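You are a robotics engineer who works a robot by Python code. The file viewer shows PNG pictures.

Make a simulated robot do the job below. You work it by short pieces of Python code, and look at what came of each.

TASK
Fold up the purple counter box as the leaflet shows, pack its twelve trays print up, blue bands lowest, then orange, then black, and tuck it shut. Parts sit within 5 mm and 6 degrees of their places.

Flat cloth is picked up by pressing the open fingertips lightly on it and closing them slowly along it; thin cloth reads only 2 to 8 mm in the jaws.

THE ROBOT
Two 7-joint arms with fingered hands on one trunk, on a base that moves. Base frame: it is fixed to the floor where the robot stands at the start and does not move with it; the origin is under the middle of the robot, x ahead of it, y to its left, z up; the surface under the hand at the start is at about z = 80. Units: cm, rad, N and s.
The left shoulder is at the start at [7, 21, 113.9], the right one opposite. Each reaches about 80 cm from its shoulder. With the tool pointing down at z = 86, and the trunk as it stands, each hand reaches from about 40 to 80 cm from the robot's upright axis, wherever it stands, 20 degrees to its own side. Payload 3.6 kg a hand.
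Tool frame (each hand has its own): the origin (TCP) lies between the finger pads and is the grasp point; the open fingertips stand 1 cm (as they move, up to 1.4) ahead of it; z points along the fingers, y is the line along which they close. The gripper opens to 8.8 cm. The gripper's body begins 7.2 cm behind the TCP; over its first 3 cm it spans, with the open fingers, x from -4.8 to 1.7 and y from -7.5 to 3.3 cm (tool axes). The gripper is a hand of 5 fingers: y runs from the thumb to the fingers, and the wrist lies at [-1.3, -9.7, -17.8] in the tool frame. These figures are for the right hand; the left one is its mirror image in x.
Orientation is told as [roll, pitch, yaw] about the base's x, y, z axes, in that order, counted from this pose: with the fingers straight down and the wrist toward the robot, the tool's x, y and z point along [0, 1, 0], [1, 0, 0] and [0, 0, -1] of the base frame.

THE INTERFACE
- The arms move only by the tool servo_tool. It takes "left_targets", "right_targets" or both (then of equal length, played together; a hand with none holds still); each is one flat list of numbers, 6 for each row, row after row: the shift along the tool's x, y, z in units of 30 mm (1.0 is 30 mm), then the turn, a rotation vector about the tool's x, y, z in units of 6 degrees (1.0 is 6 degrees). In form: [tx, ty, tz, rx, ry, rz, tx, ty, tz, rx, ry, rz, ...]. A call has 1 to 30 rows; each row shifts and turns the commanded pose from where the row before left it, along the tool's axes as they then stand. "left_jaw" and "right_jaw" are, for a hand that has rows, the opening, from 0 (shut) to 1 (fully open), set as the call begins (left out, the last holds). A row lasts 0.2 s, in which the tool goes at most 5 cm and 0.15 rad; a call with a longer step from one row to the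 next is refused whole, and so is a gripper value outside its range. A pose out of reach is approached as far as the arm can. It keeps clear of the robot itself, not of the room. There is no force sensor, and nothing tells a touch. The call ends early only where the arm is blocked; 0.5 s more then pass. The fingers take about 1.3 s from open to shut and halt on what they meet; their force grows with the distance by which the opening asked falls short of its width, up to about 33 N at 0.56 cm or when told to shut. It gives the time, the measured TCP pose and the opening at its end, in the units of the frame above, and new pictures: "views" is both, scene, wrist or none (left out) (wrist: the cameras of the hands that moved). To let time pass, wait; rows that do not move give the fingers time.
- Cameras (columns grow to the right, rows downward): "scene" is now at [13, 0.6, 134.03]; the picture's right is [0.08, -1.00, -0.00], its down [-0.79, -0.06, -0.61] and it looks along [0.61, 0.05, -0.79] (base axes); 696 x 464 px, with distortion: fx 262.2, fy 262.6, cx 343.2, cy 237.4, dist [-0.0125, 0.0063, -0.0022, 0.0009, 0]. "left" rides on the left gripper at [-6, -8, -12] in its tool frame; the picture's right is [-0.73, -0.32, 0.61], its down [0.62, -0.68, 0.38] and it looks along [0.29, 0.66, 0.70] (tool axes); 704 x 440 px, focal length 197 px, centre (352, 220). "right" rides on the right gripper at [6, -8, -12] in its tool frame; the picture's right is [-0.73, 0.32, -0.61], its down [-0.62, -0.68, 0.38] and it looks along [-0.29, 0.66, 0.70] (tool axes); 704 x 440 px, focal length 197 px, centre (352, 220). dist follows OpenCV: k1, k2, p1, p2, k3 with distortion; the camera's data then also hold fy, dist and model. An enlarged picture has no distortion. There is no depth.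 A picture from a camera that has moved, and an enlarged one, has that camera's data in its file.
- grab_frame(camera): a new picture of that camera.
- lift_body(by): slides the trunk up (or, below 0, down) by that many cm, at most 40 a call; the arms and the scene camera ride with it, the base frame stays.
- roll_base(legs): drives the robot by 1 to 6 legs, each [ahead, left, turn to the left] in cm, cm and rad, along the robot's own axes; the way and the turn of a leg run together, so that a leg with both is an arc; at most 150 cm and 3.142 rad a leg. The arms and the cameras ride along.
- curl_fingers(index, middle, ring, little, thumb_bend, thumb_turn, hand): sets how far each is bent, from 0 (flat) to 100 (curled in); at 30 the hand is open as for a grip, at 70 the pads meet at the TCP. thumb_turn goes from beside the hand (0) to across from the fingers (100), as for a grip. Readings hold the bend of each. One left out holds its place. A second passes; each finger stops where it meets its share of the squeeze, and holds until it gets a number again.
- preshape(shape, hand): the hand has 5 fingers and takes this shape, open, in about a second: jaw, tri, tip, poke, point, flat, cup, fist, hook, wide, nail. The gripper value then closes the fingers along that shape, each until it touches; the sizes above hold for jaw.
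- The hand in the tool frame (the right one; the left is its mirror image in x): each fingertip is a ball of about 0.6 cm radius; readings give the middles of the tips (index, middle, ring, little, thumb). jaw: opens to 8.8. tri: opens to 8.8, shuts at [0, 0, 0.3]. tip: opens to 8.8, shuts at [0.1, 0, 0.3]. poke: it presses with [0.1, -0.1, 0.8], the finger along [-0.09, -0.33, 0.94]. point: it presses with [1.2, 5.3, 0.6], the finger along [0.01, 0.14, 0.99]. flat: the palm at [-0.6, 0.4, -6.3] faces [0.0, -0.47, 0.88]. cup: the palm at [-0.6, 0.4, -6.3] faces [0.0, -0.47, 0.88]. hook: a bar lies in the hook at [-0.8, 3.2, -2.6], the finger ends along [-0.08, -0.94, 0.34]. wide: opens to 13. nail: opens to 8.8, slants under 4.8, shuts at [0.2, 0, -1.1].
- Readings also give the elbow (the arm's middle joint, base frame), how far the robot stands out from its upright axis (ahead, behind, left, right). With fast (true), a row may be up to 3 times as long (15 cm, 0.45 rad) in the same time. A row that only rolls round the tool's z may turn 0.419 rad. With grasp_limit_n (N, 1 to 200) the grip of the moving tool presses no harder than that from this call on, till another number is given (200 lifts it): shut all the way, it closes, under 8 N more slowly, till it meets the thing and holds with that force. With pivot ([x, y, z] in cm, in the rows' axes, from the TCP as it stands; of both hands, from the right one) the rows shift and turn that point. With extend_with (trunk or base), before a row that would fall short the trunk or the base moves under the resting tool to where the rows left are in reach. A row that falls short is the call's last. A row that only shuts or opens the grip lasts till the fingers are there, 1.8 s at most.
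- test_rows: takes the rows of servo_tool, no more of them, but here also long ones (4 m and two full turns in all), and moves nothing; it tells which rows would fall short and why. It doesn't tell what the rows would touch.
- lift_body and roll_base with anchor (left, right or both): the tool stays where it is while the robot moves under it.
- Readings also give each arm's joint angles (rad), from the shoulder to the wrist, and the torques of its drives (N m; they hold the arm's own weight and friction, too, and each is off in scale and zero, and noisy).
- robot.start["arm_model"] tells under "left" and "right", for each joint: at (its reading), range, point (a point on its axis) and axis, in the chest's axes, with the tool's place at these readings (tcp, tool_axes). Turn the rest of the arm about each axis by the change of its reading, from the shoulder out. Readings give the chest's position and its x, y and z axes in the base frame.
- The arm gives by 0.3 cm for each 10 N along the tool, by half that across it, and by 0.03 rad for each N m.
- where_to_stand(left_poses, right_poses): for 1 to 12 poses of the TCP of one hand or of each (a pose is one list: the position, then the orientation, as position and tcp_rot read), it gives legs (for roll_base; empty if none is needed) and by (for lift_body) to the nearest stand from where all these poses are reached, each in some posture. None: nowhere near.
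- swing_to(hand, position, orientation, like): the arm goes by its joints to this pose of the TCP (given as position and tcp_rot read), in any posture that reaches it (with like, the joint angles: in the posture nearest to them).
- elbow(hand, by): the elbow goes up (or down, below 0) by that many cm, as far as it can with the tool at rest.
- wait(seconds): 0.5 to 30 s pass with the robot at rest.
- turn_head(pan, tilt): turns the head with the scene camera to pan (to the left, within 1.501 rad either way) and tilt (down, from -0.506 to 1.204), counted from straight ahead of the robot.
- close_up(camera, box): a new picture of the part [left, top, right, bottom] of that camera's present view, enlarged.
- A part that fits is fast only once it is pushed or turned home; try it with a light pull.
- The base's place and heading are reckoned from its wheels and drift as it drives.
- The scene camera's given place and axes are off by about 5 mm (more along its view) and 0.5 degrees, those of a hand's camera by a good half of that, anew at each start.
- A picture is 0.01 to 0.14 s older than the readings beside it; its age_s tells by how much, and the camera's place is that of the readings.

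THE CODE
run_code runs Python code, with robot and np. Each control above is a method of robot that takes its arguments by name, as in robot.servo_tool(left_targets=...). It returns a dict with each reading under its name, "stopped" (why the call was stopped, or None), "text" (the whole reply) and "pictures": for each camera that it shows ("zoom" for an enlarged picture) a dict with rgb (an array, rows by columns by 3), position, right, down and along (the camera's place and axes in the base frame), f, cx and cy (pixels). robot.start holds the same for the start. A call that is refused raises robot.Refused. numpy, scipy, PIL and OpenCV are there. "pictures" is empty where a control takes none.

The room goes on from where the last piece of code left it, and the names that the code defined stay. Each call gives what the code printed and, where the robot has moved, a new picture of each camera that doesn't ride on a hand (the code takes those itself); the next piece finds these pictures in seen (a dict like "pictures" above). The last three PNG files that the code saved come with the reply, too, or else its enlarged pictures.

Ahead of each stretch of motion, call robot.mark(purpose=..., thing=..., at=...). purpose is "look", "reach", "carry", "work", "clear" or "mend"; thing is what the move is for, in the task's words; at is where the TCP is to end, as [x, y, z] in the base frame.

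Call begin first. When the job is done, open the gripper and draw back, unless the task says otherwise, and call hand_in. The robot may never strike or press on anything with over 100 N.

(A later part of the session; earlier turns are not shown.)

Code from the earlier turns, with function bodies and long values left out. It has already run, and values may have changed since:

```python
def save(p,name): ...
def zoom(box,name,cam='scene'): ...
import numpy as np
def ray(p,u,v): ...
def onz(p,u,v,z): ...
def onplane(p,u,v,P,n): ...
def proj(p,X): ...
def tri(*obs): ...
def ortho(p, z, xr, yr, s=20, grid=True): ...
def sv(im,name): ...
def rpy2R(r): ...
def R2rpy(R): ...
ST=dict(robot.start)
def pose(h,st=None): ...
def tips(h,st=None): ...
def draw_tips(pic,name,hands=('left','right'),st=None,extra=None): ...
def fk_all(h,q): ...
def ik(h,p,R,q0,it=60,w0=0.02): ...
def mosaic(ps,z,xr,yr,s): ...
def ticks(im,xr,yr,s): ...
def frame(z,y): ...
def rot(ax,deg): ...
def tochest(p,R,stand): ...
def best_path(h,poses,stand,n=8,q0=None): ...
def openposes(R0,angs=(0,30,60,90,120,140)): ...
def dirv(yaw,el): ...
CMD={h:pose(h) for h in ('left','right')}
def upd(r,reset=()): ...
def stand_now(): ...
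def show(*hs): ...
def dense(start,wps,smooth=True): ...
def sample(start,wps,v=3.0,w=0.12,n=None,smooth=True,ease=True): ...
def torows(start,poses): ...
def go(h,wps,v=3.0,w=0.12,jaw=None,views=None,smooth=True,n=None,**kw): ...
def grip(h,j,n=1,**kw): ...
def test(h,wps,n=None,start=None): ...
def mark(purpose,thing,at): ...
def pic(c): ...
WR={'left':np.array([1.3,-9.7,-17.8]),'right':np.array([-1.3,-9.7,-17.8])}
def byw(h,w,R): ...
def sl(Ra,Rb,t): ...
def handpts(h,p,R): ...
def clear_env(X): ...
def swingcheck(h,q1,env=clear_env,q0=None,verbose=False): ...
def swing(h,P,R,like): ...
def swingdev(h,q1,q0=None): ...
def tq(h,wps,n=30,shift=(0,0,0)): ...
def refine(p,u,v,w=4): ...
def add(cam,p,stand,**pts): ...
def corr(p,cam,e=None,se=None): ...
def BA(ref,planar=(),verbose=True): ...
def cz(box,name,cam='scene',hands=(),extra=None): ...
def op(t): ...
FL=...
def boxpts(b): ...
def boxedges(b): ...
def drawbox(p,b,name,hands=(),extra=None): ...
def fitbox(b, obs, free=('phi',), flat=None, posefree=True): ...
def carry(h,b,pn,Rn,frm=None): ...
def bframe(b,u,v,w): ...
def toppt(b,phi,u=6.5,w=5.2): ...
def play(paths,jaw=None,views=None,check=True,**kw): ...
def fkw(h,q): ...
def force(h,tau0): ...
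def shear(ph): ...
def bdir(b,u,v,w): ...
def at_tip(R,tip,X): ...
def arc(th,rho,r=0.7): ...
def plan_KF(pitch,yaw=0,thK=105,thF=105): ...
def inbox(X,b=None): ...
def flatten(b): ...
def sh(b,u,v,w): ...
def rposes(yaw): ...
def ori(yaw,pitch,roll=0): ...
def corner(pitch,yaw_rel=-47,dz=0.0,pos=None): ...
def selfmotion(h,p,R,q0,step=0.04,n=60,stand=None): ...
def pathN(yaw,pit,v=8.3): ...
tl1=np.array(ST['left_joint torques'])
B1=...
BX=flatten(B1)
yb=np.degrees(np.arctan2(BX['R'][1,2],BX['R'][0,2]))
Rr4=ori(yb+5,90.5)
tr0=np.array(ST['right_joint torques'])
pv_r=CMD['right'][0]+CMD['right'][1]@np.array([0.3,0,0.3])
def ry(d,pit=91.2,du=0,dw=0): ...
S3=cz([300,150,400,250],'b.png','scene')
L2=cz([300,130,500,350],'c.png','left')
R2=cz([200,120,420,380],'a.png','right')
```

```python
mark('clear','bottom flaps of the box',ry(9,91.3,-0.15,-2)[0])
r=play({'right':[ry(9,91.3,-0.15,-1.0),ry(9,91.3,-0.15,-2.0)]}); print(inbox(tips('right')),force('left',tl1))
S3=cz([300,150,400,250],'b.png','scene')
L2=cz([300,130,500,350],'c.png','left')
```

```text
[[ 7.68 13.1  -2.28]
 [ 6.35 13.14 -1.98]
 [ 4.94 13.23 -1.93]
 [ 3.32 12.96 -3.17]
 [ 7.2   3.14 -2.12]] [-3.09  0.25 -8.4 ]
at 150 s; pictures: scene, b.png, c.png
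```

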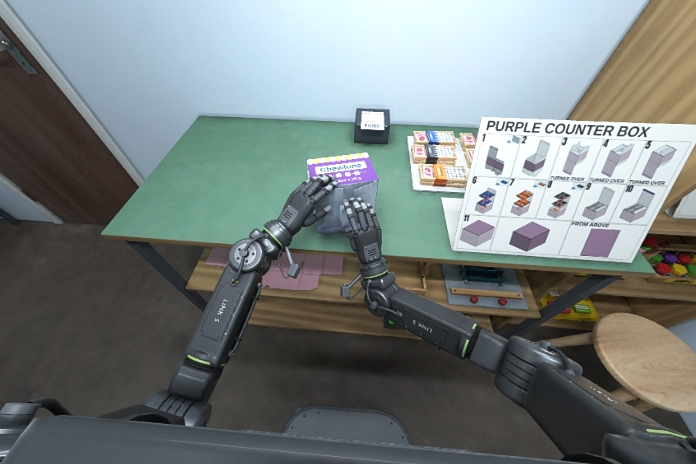

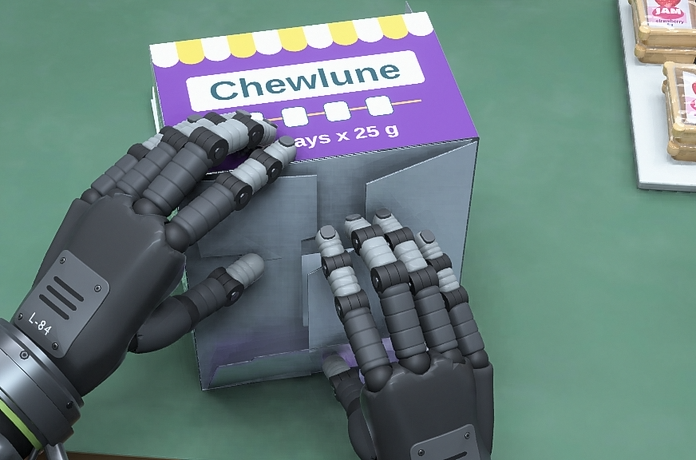

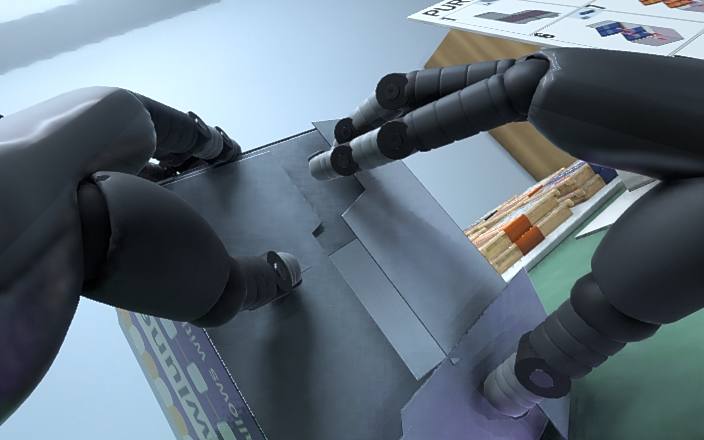

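```python
Rr5=ori(yb+3,90.8)
mark('mend','bottom flaps of the box',bframe(BX,5.2,8.0,-0.8))
r=go('right',[(bframe(BX,5.3,8.0,-2.0),Rr5),(bframe(BX,5.2,8.0,-0.8),Rr5)],v=0.9,w=0.06); print(inbox(tips('right')),force('right',tr0))
r=upd(robot.curl_fingers(hand='left',thumb_bend=25,thumb_turn=97)); r=upd(robot.wait(seconds=1.2))
print(ST['left_bend'],inbox(tips('left')),force('left',tl1))
S3=cz([300,150,400,250],'b.png','scene')
L2=cz([230,60,560,440],'c.png','left')
```

```text
[[ 5.49 13.28 -0.68]
 [ 4.05 13.4  -0.44]
 [ 2.66 13.52 -0.74]
 [ 1.42 13.13 -2.18]
 [ 5.02  3.3  -0.47]] [ 4.7   0.31 -0.7 ]
[30.0, 25.0, 25.0, 30.0, 23.0, 94.0] [[ 9.23 15.81  0.07]
 [10.05 16.52  1.5 ]
 [11.14 16.61  2.44]
 [13.26 16.6   2.34]
 [12.97  6.44 -2.33]] [-3.52  1.11 -8.35]
at 154 s; pictures: scene, b.png, c.png
```

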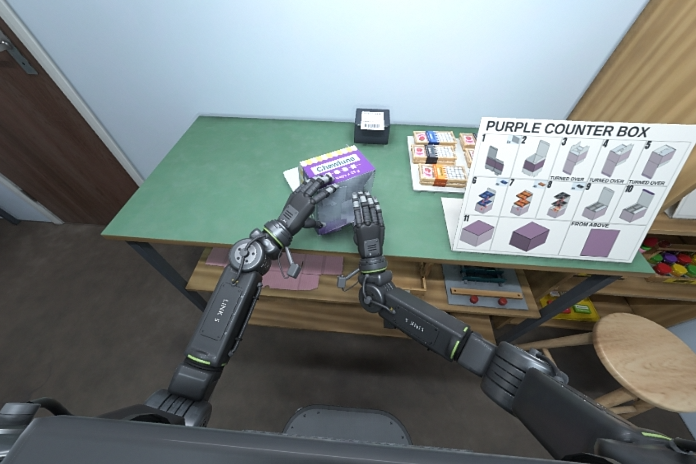

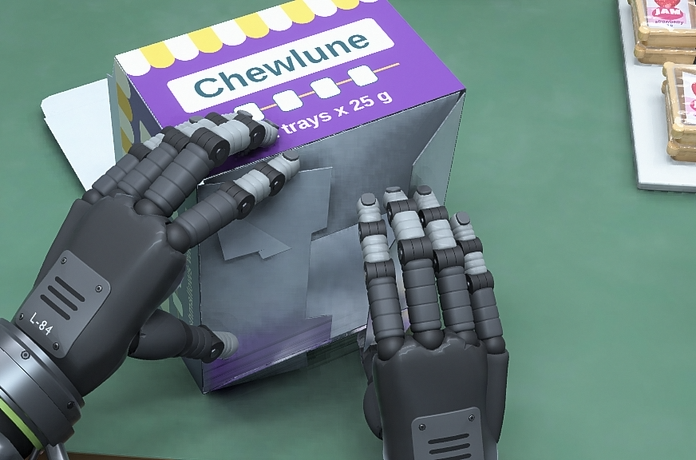

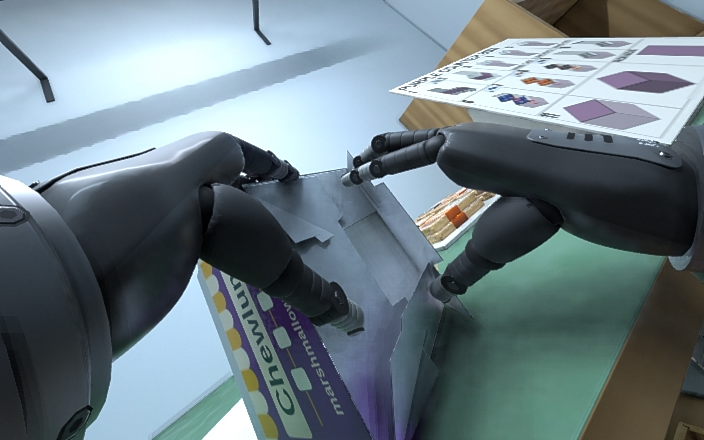

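```python
R2=cz([60,60,460,440],'a.png','right')
S4=cz([270,135,400,255],'b.png','scene')
b0=dict(BX,R=rot([0,0,1],17)@BX['R'],p=bframe(BX,14.57,0,0)-rot([0,0,1],17)@BX['R'][:,0]*14.57,K=60,F=65,N=62,T=62)
B1=fitbox(b0,[(S3,{'C1':(115,56),'D0':(466,90),'C0':(200,182),'N_8':(333,167),'N_7':(327,227),'B0':(204,391)}),(L2,{'C1':(197,268),'T_1':(347,149),'T_6':(472,314)})],free=('phi','N','T'),flat=['A0','B0','A1'])
drawbox(S4,B1,'b.png',['right','left']); drawbox(R2,B1,'a.png',['left']); drawbox(L2,B1,'c.png'); print(inbox(tips('left'),B1),inbox(tips('right'),B1))
```

```text
fit {'phi': 93.8, 'N': 77.8, 'T': 54.2} A0 [45.23 18.82 80.04] e1 [-0.53  0.85  0.  ] ez [0.85 0.53 0.01] res [('C1', 2.3), ('D0', 8.4), ('C0', 6.8), ('N_8', 0.8), ('N_7', 1.0), ('B0', 4.8), ('C1', 13.6), ('T_1', 3.7), ('T_6', 1.9)]
[[ 9.46 15.82 -1.16]
 [ 9.79 16.53  0.46]
 [10.53 16.61  1.69]
 [12.57 16.6   2.27]
 [13.77  6.46 -2.3 ]] [[ 6.07 13.4  -2.88]
 [ 4.81 13.36 -3.27]
 [ 3.58 13.43 -3.87]
 [ 2.73 13.15 -5.76]
 [ 5.64  3.31 -3.08]]
at 154 s; pictures: b.png, a.png, c.png
```

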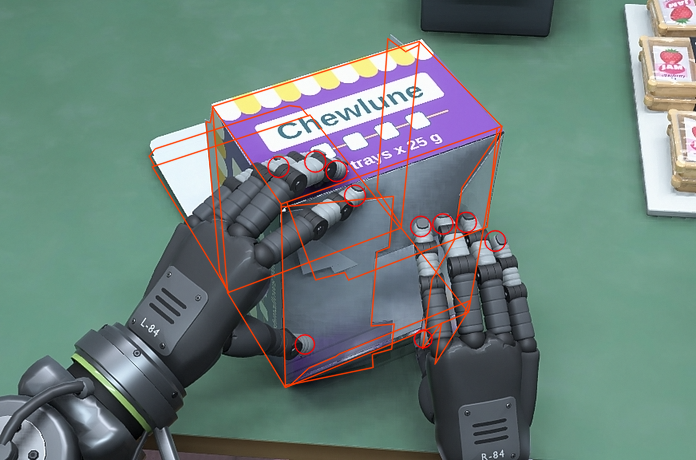

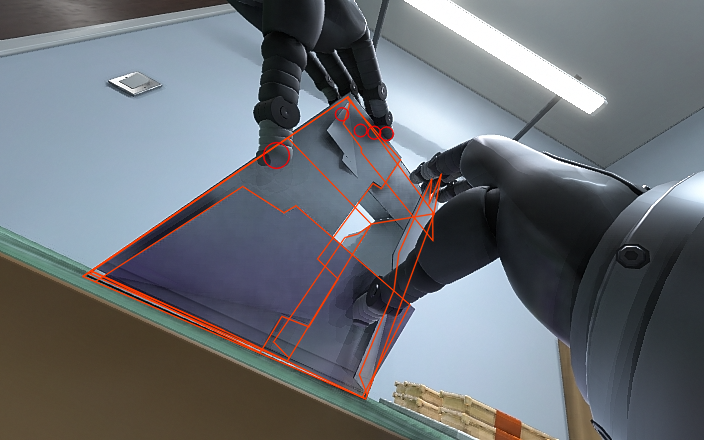

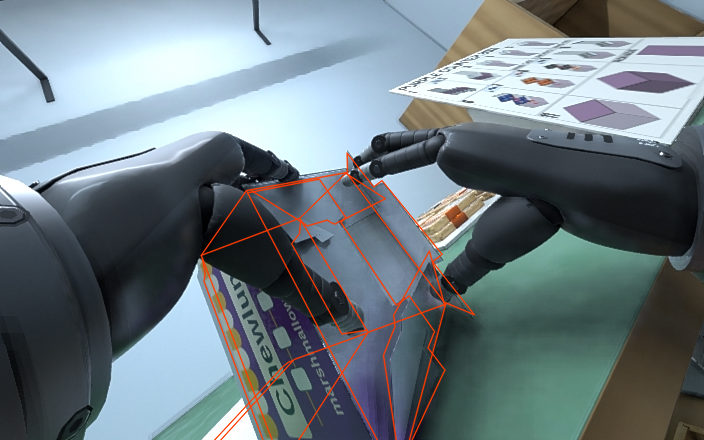

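```python
B1=fitbox(dict(B1,phi=91),[(S4,{'C1':(212,104),'D1':(422,40),'D0':(502,129),'C0':(281,208),'B0':(286,387),'l_2':(150,152)}),(R2,{'B0':(86,274),'A0':(366,397)}),(L2,{'T_1':(347,149),'T_6':(472,314)})],free=('phi','T','l'),flat=['A0','B0','A1'])
BX=flatten(B1); yb=np.degrees(np.arctan2(BX['R'][1,2],BX['R'][0,2])); print(yb,inbox(tips('left')),inbox(tips('right')))
drawbox(S4,BX,'b.png',['right','left'])
Rb=ori(yb-12,78)
WB=[(bframe(BX,5,9.5,-8.5),sl(CMD['right'][1],Rb,0.4)),(bframe(BX,-1.0,12.0,-7.5),Rb),(bframe(BX,-3.0,12.6,-3),Rb),(bframe(BX,-2.6,12.6,1.0),Rb),(bframe(BX,-1.45,12.6,1.2),Rb)]
print(tq('right',WB,n=16))
PIV2=np.array([0.2,4.2,0.35])
def corner2(pitch,hrel,u=9.6,w=2.3,v=16.65): return at_tip(ori(yb+hrel,pitch),PIV2,sh(BX,u,v,w))
for hrel in (-45,-52,-60):
    print(hrel,tq('left',[(CMD['left'][0]+[0,0,2.5],CMD['left'][1]),corner2(45,hrel,v=19),corner2(45,hrel),corner2(55,hrel)],n=16))
    p_,R_=corner2(50,hrel); print(inbox(p_+R_@[-0.3,-0.6,0.25]),inbox(p_+R_@[-0.48,4.2,0.35]),inbox(p_+R_@[-6,-8,-12]))
```

```text
fit {'phi': 93.7, 'T': 54.7, 'l': 5.0} A0 [45.2  18.77 80.06] e1 [-0.53  0.85  0.  ] ez [0.85 0.53 0.01] res [('C1', 1.4), ('D1', 1.9), ('D0', 3.0), ('C0', 5.0), ('B0', 0.9), ('l_2', 0.0), ('B0', 0.6), ('A0', 1.4), ('T_1', 3.4), ('T_6', 1.5)]
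31.67235796313586 [[ 9.48 15.81 -1.22]
 [ 9.81 16.52  0.4 ]
 [10.55 16.61  1.63]
 [12.59 16.6   2.2 ]
 [13.79  6.44 -2.32]] [[ 6.09 13.38 -2.92]
 [ 4.82 13.33 -3.31]
 [ 3.59 13.4  -3.9 ]
 [ 2.74 13.11 -5.79]
 [ 5.65  3.28 -3.06]]
every row is in reach
-45 every row is in reach
[10.41 13.04 -0.29] [ 8.05 16.65  1.82] [ 16.38  15.24 -14.32]
-52 every row is in reach
[10.71 13.04 -0.04] [ 8.11 16.65  1.76] [ 18.34  15.24 -13.24]
-60 every row is in reach
[11.02 13.04  0.29] [ 8.19 16.65  1.71] [ 20.41  15.24 -11.72]
at 154 s; pictures: scene, b.png
```

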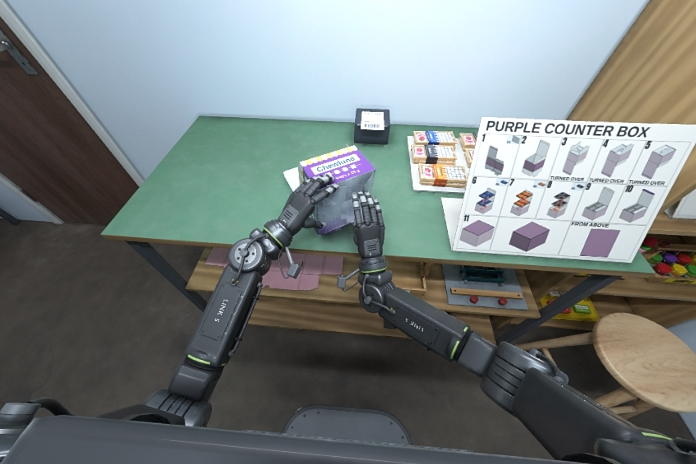

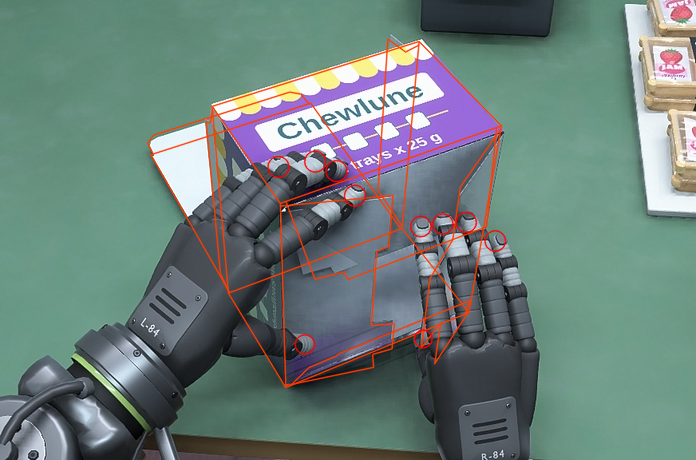

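```python
WB=[(bframe(BX,5,9.3,-8.8),sl(CMD['right'][1],Rb,0.4)),(bframe(BX,-1.2,11.6,-7.8),Rb),(bframe(BX,-3.6,12.0,-3),Rb),(bframe(BX,-3.2,12.0,1.0),Rb),(bframe(BX,-2.15,12.0,1.2),Rb)]
mark('mend','purple counter box',WB[-1][0])
r=go('right',WB,v=2.3,jaw=0.45); print(inbox(tips('right')))
S4=cz([270,135,410,255],'a.png','scene',['right'])
mark('mend','purple counter box',corner2(46,-46,u=10)[0])
r=go('left',[(CMD['left'][0]+[0,0,2.6],CMD['left'][1])],v=1.0); print(inbox(tips('left')))
r=play({'right':[(bframe(BX,-1.65,12.0,1.2),Rb),(bframe(BX,-1.2,12.0,1.2),Rb)]}); print(inbox(tips('right')))
S3=cz([270,135,410,255],'b.png','scene'); drawbox(S3,dict(BX,phi=90,N=45,T=45,K=42,F=48),'b.png',['left','right'])
L2=cz([230,60,560,440],'c.png','left'); drawbox(L2,dict(BX,phi=90,N=45,T=45,K=42,F=48),'c.png',['left','right'])
```

```text
[[-2.18 14.69  2.12]
 [-3.72 14.68  1.75]
 [-4.85 14.8   1.21]
 [-5.97 15.15 -0.08]
 [-2.49  9.63  0.93]]
[[ 9.56 17.12 -1.15]
 [ 9.89 17.71  0.44]
 [10.45 17.92  1.51]
 [12.39 18.52  2.37]
 [13.78  8.47 -2.33]]
[[-1.22 14.72  1.97]
 [-2.68 14.79  1.79]
 [-3.92 14.92  1.15]
 [-5.04 15.27 -0.14]
 [-1.56  9.57  0.82]]
at 160 s; pictures: scene, a.png, b.png, c.png
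```

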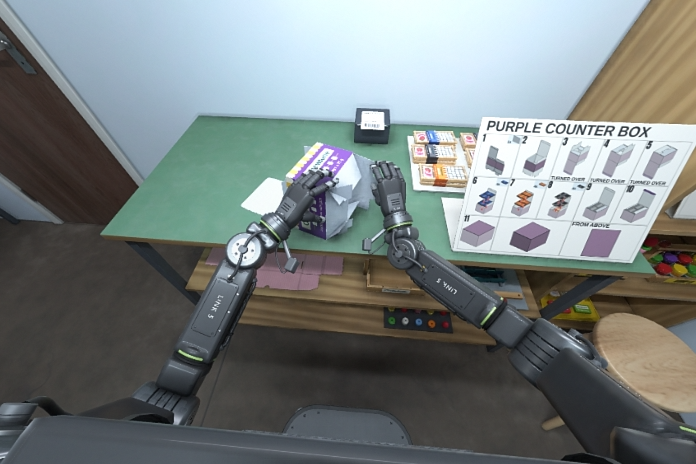

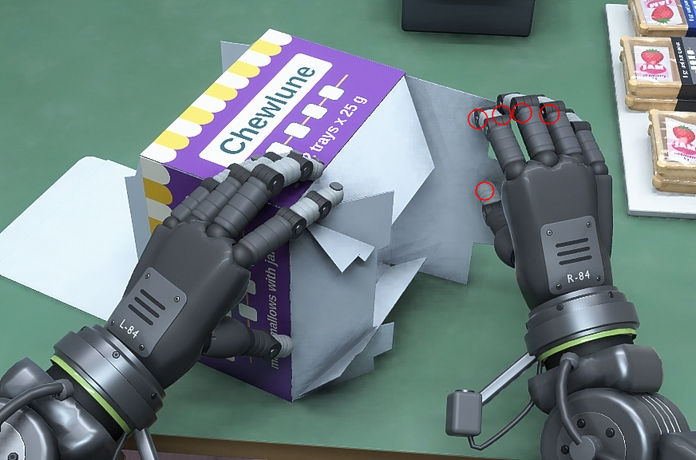

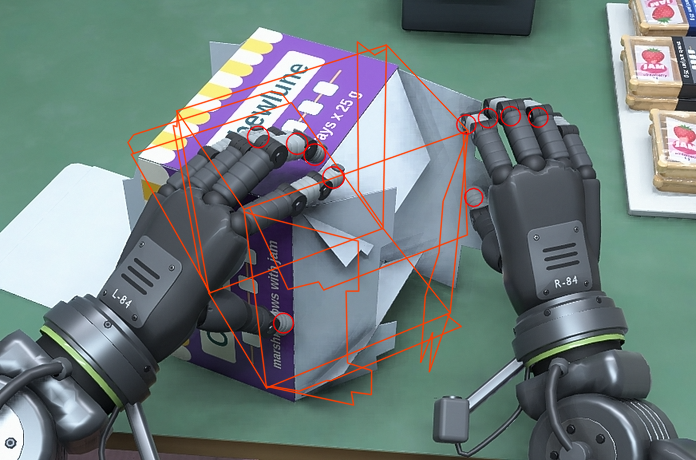

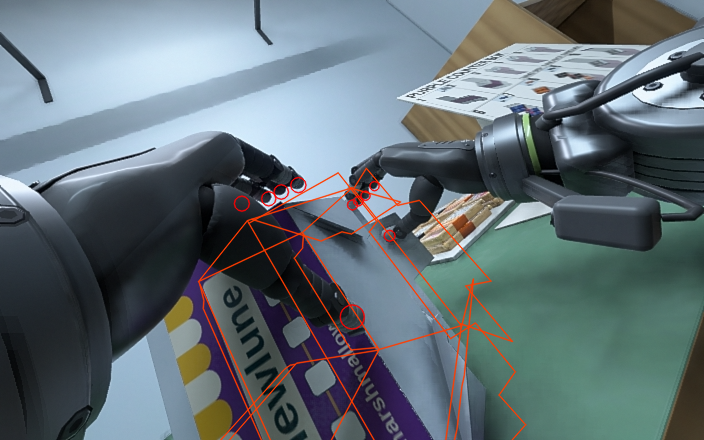

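```python
R2=cz([60,60,460,440],'a.png','right')
S3=cz([235,130,385,255],'b.png','scene')
L2=cz([150,100,600,440],'c.png','left')
```

```text
at 160 s; pictures: a.png, b.png, c.png
```

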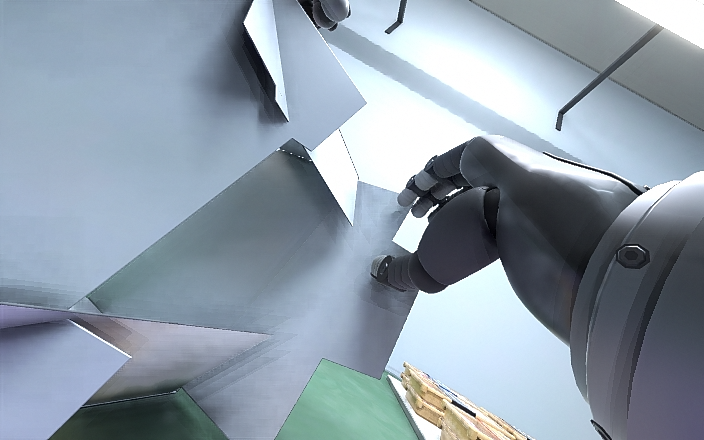

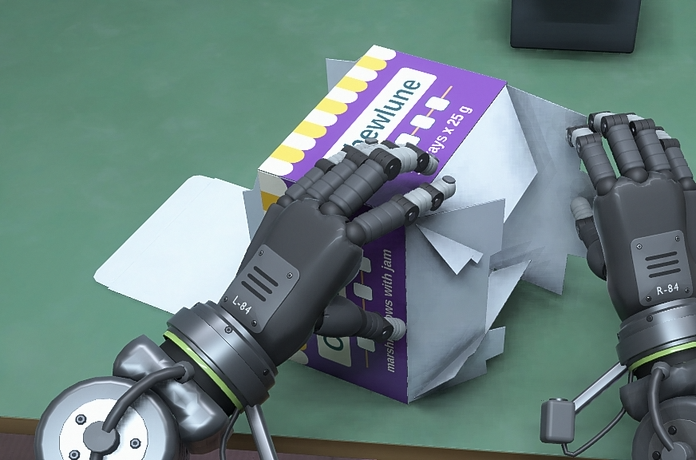

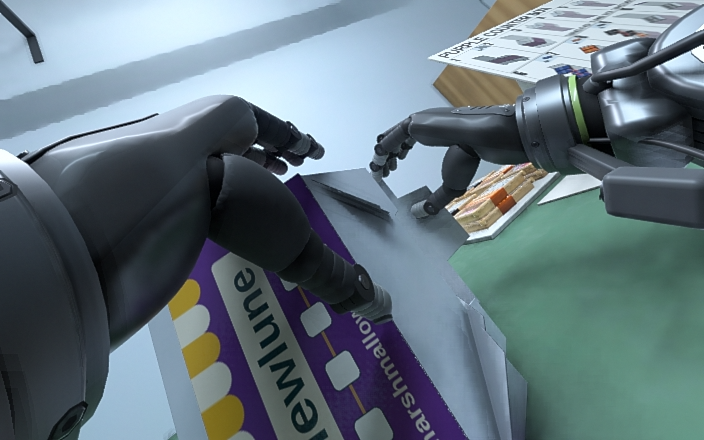

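```python
Q=rot([0,0,1],38); b0=dict(BX,R=Q@BX['R'],p=bframe(BX,14.57,0,0)-Q@BX['R'][:,0]*14.57,K=45,F=48,N=45,T=0,phi=95)
B1=fitbox(b0,[(S3,{'C1':(257,168),'D1':(375,44),'D0':(505,82),'B0':(408,403),'l_2':(113,292),'l_1':(213,177),'N_8':(503,199),'F_4':(538,170),'w_2':(326,58),'T_4':(565,254),'T_6':(563,296),'K_1':(531,260)} ),(R2,{'N_8':(367,103),'T_4':(381,379),'T_5':(322,358),'F_4':(353,226),'A0':(182,388)}),(L2,{'C0':(299,174),'N_8':(366,168),'T_4':(468,237)})],free=('phi','T','l','N','F','K','w'),flat=['A0','B0','A1'])
drawbox(S3,B1,'b.png',['right','left']); drawbox(R2,B1,'a.png'); drawbox(L2,B1,'c.png'); print(inbox(tips('left'),B1),inbox(tips('right'),B1))
```

```text
fit {'phi': 95.0, 'T': 7.7, 'l': -1.1, 'N': 50.6, 'F': 55.1, 'K': 47.1, 'w': -2.6} A0 [50.26 23.84 80.06] e1 [-0.93  0.37 -0.  ] ez [0.37 0.93 0.  ] res [('C1', 1.7), ('D1', 3.7), ('D0', 0.5), ('B0', 2.0), ('l_2', 4.0), ('l_1', 3.8), ('N_8', 1.3), ('F_4', 3.0), ('w_2', 0.6), ('T_4', 40.1), ('T_6', 4.1), ('K_1', 0.4), ('N_8', 2.9), ('T_4', 0.3), ('T_5', 2.5), ('F_4', 0.5), ('A0', 2.8), ('C0', 2.9), ('N_8', 1.0), ('T_4', 1.4)]
[[11.18 17.14 -1.71]
 [10.49 17.72 -0.24]
 [10.29 17.93  0.95]
 [11.33 18.52  2.8 ]
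 [15.27  8.49 -0.13]] [[ 0.68 14.72 -5.69]
 [-0.38 14.79 -6.72]
 [-0.99 14.92 -7.98]
 [-1.11 15.28 -9.68]
 [ 1.11  9.57 -6.83]]
at 160 s; pictures: b.png, a.png, c.png
```

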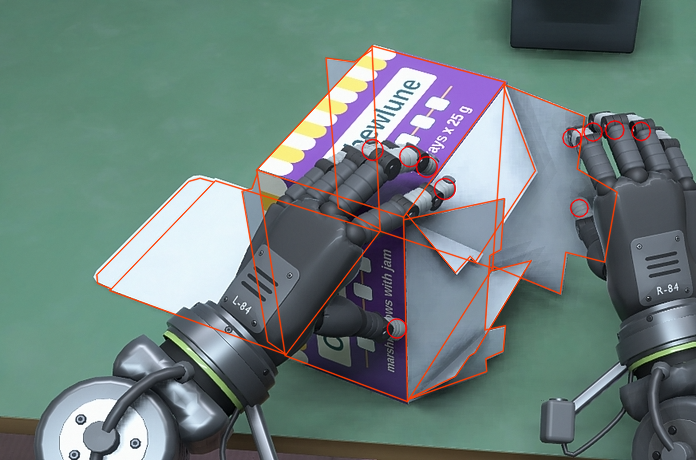

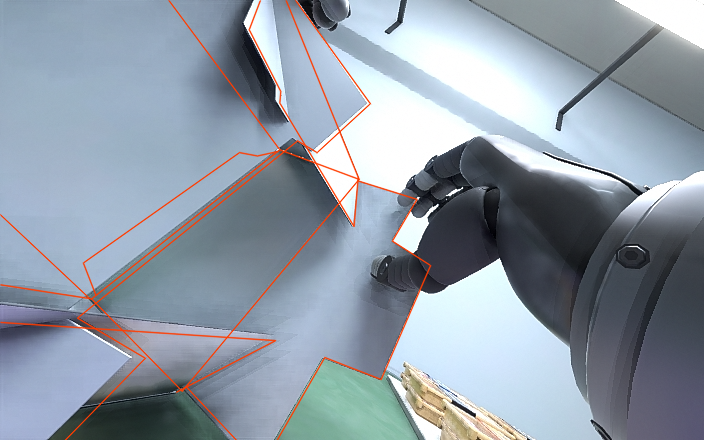

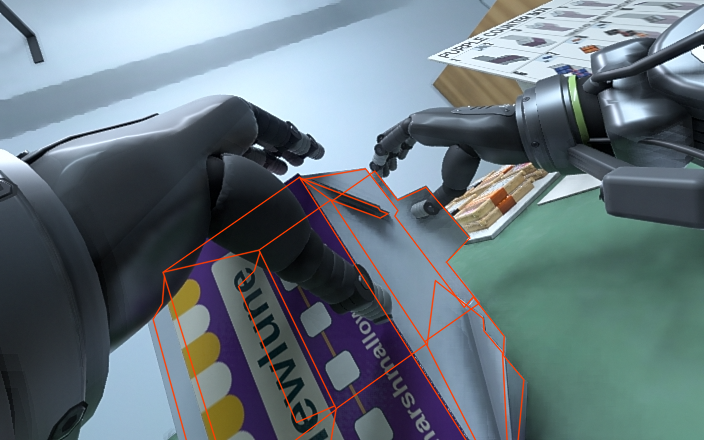

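```python
BX=flatten(B1); yb=np.degrees(np.arctan2(BX['R'][1,2],BX['R'][0,2])); print(yb); show()
def env2(X):
    X=np.atleast_2d(X); t,c,l=clear_env(X); Y=inbox(X)
    d=np.linalg.norm(np.maximum(np.maximum(np.array([-1.5,0,-6])-Y,Y-np.array([14.6,16.1,14])),0),axis=1).min()
    dr=np.linalg.norm(X[:,None]-handpts('right',*pose('right'))[None],axis=2).min()
    return t,d,l,dr
Rcl=ori(-35,0); Pcl=sh(BX,8.0,16.9,4.5); print(Pcl)
Pup=pose('left')[0]+[-3,3,9]
for Rup in (CMD['left'][1],ori(-38,50),ori(-38,40)):
    q0,ep,er,m,_=ik('left',*tochest(Pup,Rup,stand_now()),ST['left_joint angles'],it=12,w0=0)
    for q00 in ([1.7,0.7,-1.6,1.7,1.5,-0.95,0.6],[1.2,0.8,-1.1,1.8,1.3,-1.2,0.2]):
        q,ep,er,m,_=ik('left',*tochest(Pcl+[-2,2,8],Rcl,stand_now()),q00,it=15,w0=0.005)
        print(q0,q,round(m,2),swingcheck('left',q,env=env2,q0=q0),swingdev('left',q,q0=q0))
```

```text
68.55552005183246
left p [37.93 28.13 93.47] z [ 0.69 -0.59 -0.42] y [ 0.32 -0.27  0.91] err [ 0.03 -0.09 -0.14] 0.1deg gap 8.21 q [ 0.1   0.31 -0.23  1.91 -1.55  0.37  2.  ]
right p [46.95 18.   92.37] z [ 0.92  0.33 -0.2 ] y [0.19 0.07 0.98] err [ 0.1  -0.38  0.32] 0.3deg gap 3.89 q [ 0.6   0.39 -1.01  1.44 -1.74 -0.68  2.34]
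[45.83 30.42 96.95]
[ 0.11  0.38 -0.11  2.18 -1.97  0.51  2.6 ] [ 1.78  0.68 -1.61  1.53  1.56 -1.04  0.28] 0.37 [16.07  4.25 21.67  9.2 ] (17.6, 0.0, np.float64(19.403501627577768))
[ 0.11  0.38 -0.11  2.18 -1.97  0.51  2.6 ] [ 1.6   0.67 -1.34  1.53  1.42 -1.19  0.27] 0.22 [16.07  4.25 26.65 11.04] (14.7, 0.0, np.float64(24.55531246341848))
[ 0.23  0.05  0.07  2.26 -2.31  1.14  2.7 ] [ 1.78  0.68 -1.61  1.53  1.56 -1.04  0.28] 0.37 [16.74  5.64 19.27 10.6 ] (30.5, 0.0, np.float64(12.461649839489043))
[ 0.23  0.05  0.07  2.26 -2.31  1.14  2.7 ] [ 1.6   0.67 -1.34  1.53  1.42 -1.19  0.27] 0.22 [16.74  5.64 23.2  11.51] (28.0, 0.0, np.float64(17.823783365644392))
[ 0.35  0.    0.07  2.26 -2.44  1.4   2.78] [ 1.78  0.68 -1.61  1.53  1.56 -1.04  0.28] 0.37 [17.36  6.52 19.62 10.97] (33.5, 0.0, np.float64(11.228081079587948))
[ 0.35  0.    0.07  2.26 -2.44  1.4   2.78] [ 1.6   0.67 -1.34  1.53  1.42 -1.19  0.27] 0.22 [17.36  6.52 23.37 11.87] (31.5, 0.0, np.float64(16.35063579370759))
at 160 s; pictures: none, as the robot has not moved
```

```python
mark('mend','purple counter box',Pcl)
r=go('left',[(CMD['left'][0]+[-1.3,0.8,2.5],CMD['left'][1]),(Pup+[0,0,0.5],CMD['left'][1])],v=3,jaw=0.35); show('left')
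q,ep,er,m,_=ik('left',*tochest(Pcl+[-2,2,8],Rcl,stand_now()),[1.6,0.67,-1.34,1.53,1.42,-1.19,0.27],it=15,w0=0.0)
c=swingcheck('left',q,env=env2); print(q,c,swingdev('left',q))
if c.min()>3.5:
    r=swing('left',Pcl+[-2,2,8],Rcl,q); show('left')
    r=go('left',[(Pcl+[-0.3,0.3,3],Rcl),(Pcl+[0,0,0.8],Rcl)],v=2.5); show('left'); print(ST['left_fingertips'],inbox(tips('left')))
S3=cz([235,130,385,255],'b.png','scene'); drawbox(S3,BX,'b.png',['left','right'])
```

```text
left p [ 35.    31.1  102.89] z [ 0.69 -0.59 -0.42] y [ 0.32 -0.27  0.91] err [ 0.07 -0.03 -0.08] 0.1deg gap 2.96 q [ 0.13  0.37 -0.1   2.2  -2.    0.54  2.63]
[ 1.61  0.66 -1.35  1.52  1.42 -1.2   0.27] [16.66  4.69 26.4  11.06] (15.6, 0.0, np.float64(24.185456879642373))
left p [ 43.87  32.35 104.79] z [-0. -0. -1.] y [ 0.82 -0.57 -0.  ] err [ 0.04 -0.07 -0.16] 0.2deg gap 3.08 q [ 1.56  0.66 -1.28  1.54  1.38 -1.23  0.27]
left p [45.96 30.46 97.58] z [-0. -0. -1.] y [ 0.82 -0.57 -0.  ] err [ 0.13  0.04 -0.17] 0.2deg gap 3.08 q [ 1.46  0.6  -1.35  1.46  1.3  -1.09  0.27]
[[-0.57, 2.07, 0.28], [0.97, 2.08, 0.33], [2.34, 2.21, -0.03], [3.57, 2.3, -1.02], [0.03, -2.25, 0.31]] [[ 4.54 17.25  3.55]
 [ 4.17 17.2   5.05]
 [ 3.73 17.55  6.35]
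 [ 3.35 18.54  7.53]
 [ 8.6  17.22  5.14]]
at 168 s; pictures: scene, b.png
```

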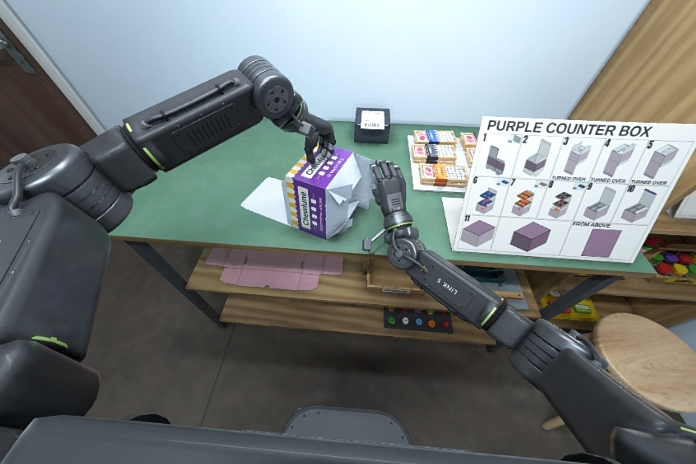

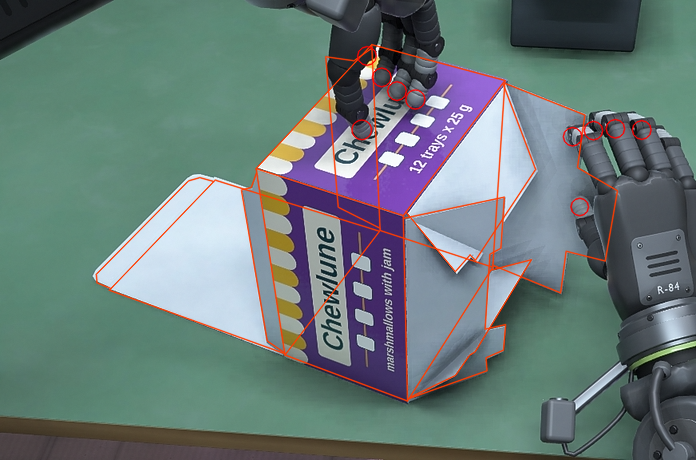

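```python
tl0=np.array(ST['left_joint torques'])
e1=BX['R'][:,0]; pc_=np.array([Pcl[0],Pcl[1],96.72])
mark('work','purple counter box',pc_+e1*1.5)
r=play({'left':[(pc_+[0,0,0.4],Rcl),(pc_,Rcl),(pc_+e1*0.7,Rcl),(pc_+e1*1.5,Rcl)]}); print(force('left',tl0),inbox(tips('left')))
BX['phi']=90
Rf=ori(35,62)
WT=[(bframe(BX,3.5,11.8,-10.5),sl(CMD['right'][1],Rf,0.3)),(bframe(BX,3,10.3,-13.3),Rf),(bframe(BX,-1.2,9.3,-12.2),Rf),(bframe(BX,-2.2,9,-9.5),Rf),(bframe(BX,-1.6,9,-7.9),Rf)]
TF=[(bframe(BX,2.4,9,-7.3),Rf),(bframe(BX,5.2,9,-5.6),Rf),(bframe(BX,6.3,9,-4.2),Rf)]
for w_ in WT+TF: print(w_[0],w_[0]+w_[1]@WR['right'],np.round(clear_env(w_[0]+w_[1]@WR['right']),1))
print(tq('right',WT+TF))
```

```text
[-1.   -0.45 -7.99] [[ 6.21 16.77  3.49]
 [ 5.84 16.72  4.98]
 [ 5.4  17.08  6.29]
 [ 5.03 18.07  7.46]
 [10.14 16.9   4.99]]
[43.16 15.35 91.85] [25.62  5.98 87.72] [ 9.3  6.4 13.6]
[42.6  12.56 90.35] [26.74 -0.13 90.14] [10.5  8.9 11.1]
[46.91 12.05 89.35] [31.06 -0.64 89.14] [8.  8.  6.9]
[48.83 14.2  89.05] [32.97  1.5  88.84] [7.6 7.5 6.3]
[48.86 15.9  89.05] [33.    3.21 88.84] [7.6 7.5 7.5]
[45.35 17.93 89.05] [29.5   5.23 88.84] [ 8.1  7.5 11. ]
[43.37 20.53 89.05] [27.51  7.84 88.84] [ 9.   7.5 14.1]
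[42.86 22.24 89.05] [27.    9.55 88.84] [ 9.3  7.5 15.7]
every row is in reach
at 169 s; pictures: scene
```

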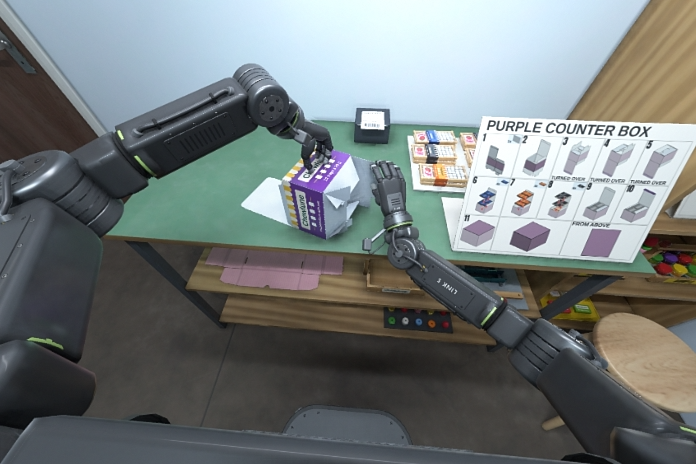

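```python
import inspect
show()
print(BX)
print(len(WT), len(TF))
for p,R in WT: print(np.round(p,1), np.round(R[:,2],2))
for p,R in TF: print('TF',np.round(p,1), np.round(R[:,2],2))
```

```text
left p [44.38 31.01 97.1 ] z [-0. -0. -1.] y [ 0.82 -0.57  0.  ] err [-0.06  0.05  0.38] 0.2deg gap 3.16 q [ 1.44  0.64 -1.35  1.54  1.28 -1.09  0.31]
right p [46.97 18.   92.35] z [ 0.92  0.33 -0.2 ] y [0.19 0.07 0.98] err [ 0.12 -0.38  0.3 ] 0.3deg gap 3.89 q [ 0.6   0.39 -1.    1.45 -1.73 -0.68  2.34]
{'p': array([50.26, 23.84, 80.05]), 'R': array([[-0.93,  0.  ,  0.37],
       [ 0.37,  0.  ,  0.93],
       [ 0.  ,  1.  ,  0.  ]]), 'phi': 90, 'N': np.float64(50.62947246993717), 'T': np.float64(7.674250895398907), 'F': np.float64(55.131124235127004), 'K': np.float64(47.13318592462007), 'w': np.float64(-2.6331121899038386), 'n': 0, 'l': np.float64(-1.1172810942604006), 't': 0}
5 3
[43.2 15.3 91.8] [ 0.87  0.39 -0.29]
[42.6 12.6 90.4] [ 0.72  0.51 -0.47]
[46.9 12.  89.4] [ 0.72  0.51 -0.47]
[48.8 14.2 89. ] [ 0.72  0.51 -0.47]
[48.9 15.9 89. ] [ 0.72  0.51 -0.47]
TF [45.4 17.9 89. ] [ 0.72  0.51 -0.47]
TF [43.4 20.5 89. ] [ 0.72  0.51 -0.47]
TF [42.9 22.2 89. ] [ 0.72  0.51 -0.47]
at 169 s; pictures: none, as the robot has not moved
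```

```python
p=robot.grab_frame(camera='scene')['pictures']['scene']
from PIL import Image
Image.fromarray(np.asarray(p['rgb']).astype(np.uint8)).resize((1392,928),Image.LANCZOS).save('s.png')
z=cz([230,130,450,277],'z.png',hands=('left','right'))
drawbox(z,BX,'z.png',hands=('left','right'))
pr=robot.grab_frame(camera='right')['pictures']['right']
Image.fromarray(np.asarray(pr['rgb']).astype(np.uint8)).resize((1408,880),Image.LANCZOS).save('r.png')
print(FL)
```

```text
{'N': ('B', 'C', 0, [(0.2, 0), (0.45, 6.2), (1.83, 6.06), (2.04, 7.43), (4.53, 7.43), (4.72, 5.84), (11.27, 5.85), (11.5, 6.62), (15.44, 6.61), (15.83, 0)]), 'T': ('D', 'A', 0, [(0.2, 0), (0.4, 6.05), (4.4, 6.03), (4.99, 9.15), (11.03, 9.15), (11.6, 6.03), (15.63, 6.05), (15.83, 0)]), 'F': ('C', 'D', 0, [(0.34, 0), (0.85, 5.0), (2.71, 5.22), (2.83, 5.76), (12.52, 5.78), (14.23, 0)]), 'K': ('A', 'B', 0, [(0.34, 0), (2.05, 5.78), (11.74, 5.76), (11.86, 5.22), (13.72, 5.0), (14.23, 0)]), 'w': ('D', 'A', 1, [(0.27, 0), (1.63, 1.54), (2.0, 3.95), (15.2, 3.95), (15.8, 0)]), 'n': ('B', 'C', 1, [(0.23, 0), (0.8, 1.4), (14.0, 1.4), (14.46, 0.6), (15.76, 0)]), 'l': ('A', 'B', 1, [(0.1, 0), (0.1, 16.03), (14.47, 16.03), (14.47, 0)])}
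at 169 s; pictures: s.png, z.png, r.png
```

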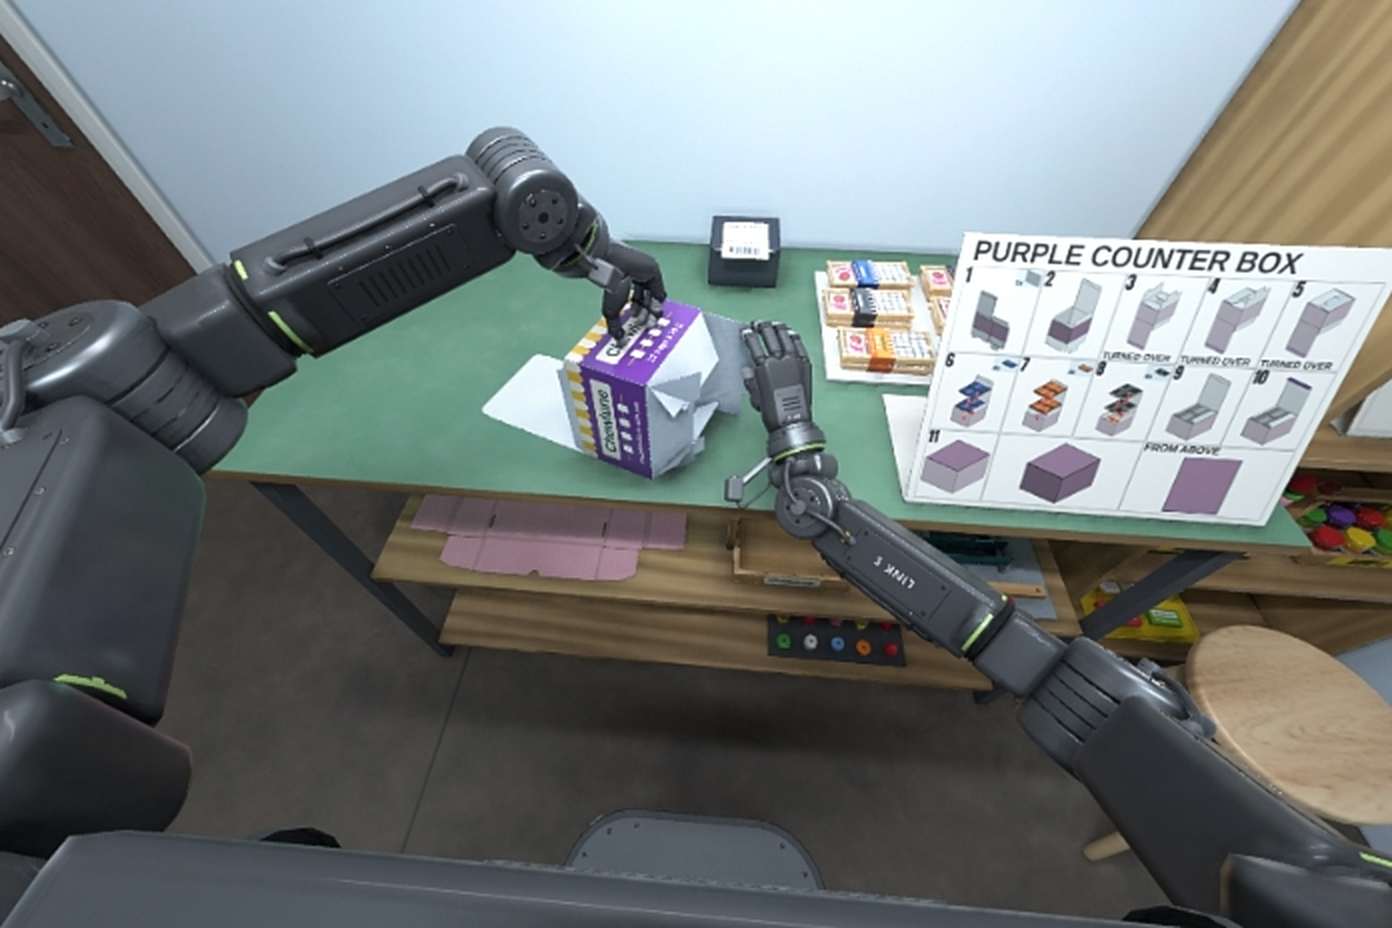

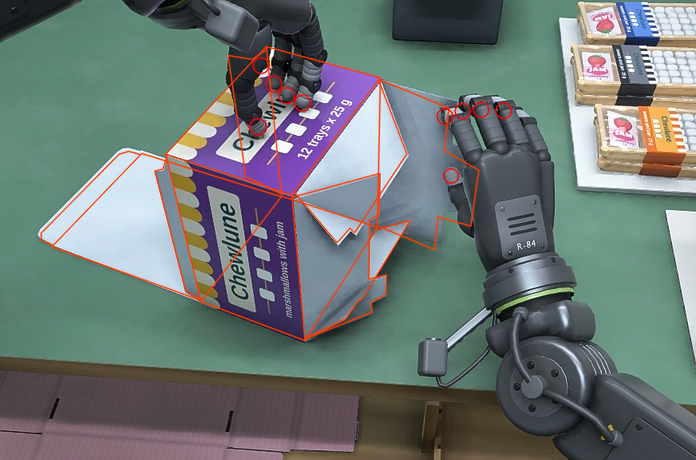

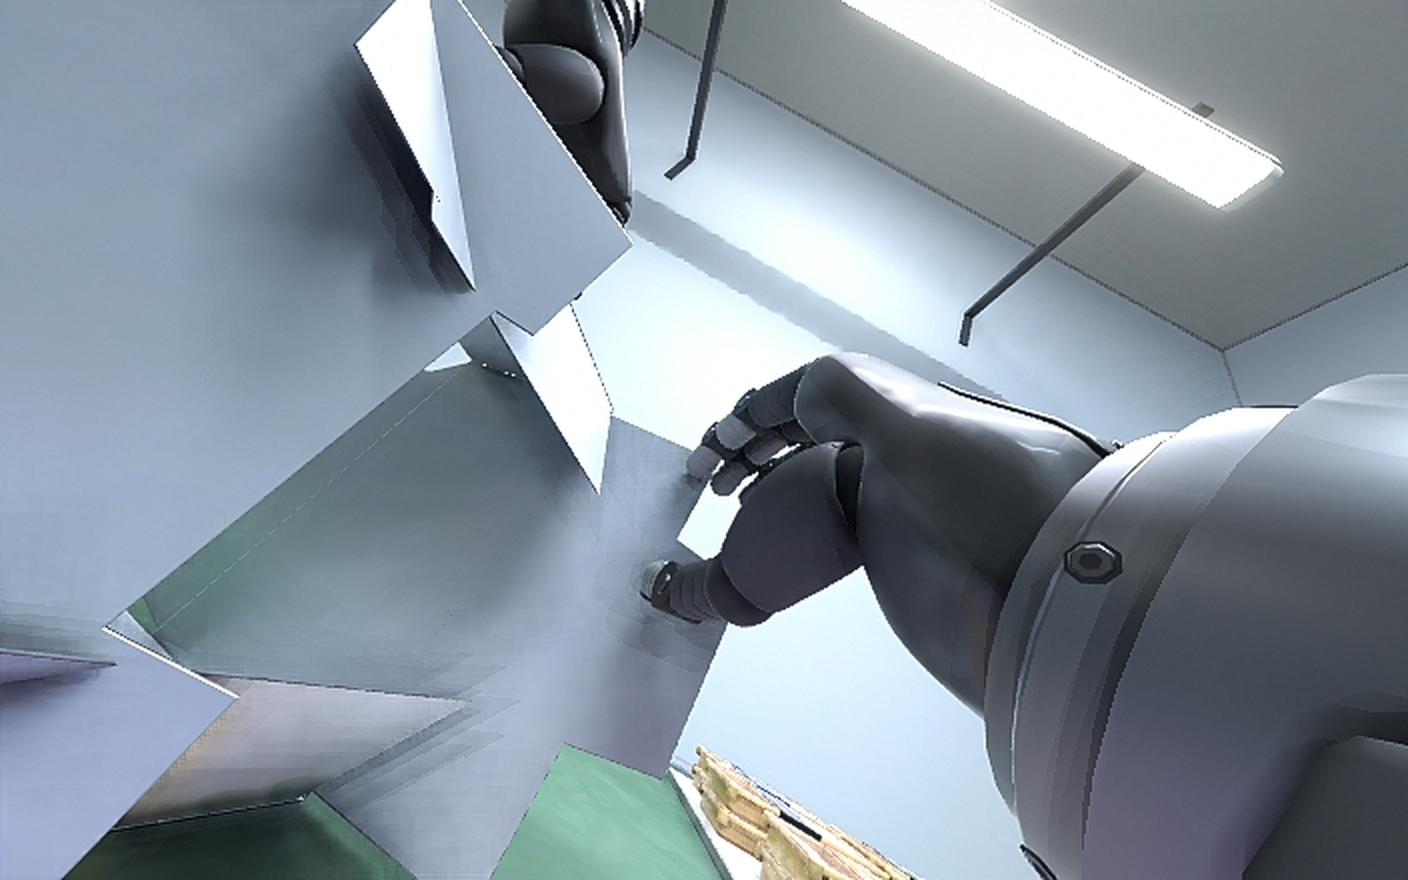

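```python
a=robot.close_up(camera='scene',box=[550,128,680,190])['pictures']['zoom']
Image.fromarray(np.asarray(a['rgb']).astype(np.uint8)).resize((1392,int(1392*a['rgb'].shape[0]/a['rgb'].shape[1])),Image.LANCZOS).save('a.png')
a=robot.close_up(camera='scene',box=[455,165,680,262])['pictures']['zoom']
Image.fromarray(np.asarray(a['rgb']).astype(np.uint8)).resize((1392,int(1392*a['rgb'].shape[0]/a['rgb'].shape[1])),Image.LANCZOS).save('b.png')
```

```text
at 169 s; pictures: a.png, b.png
```

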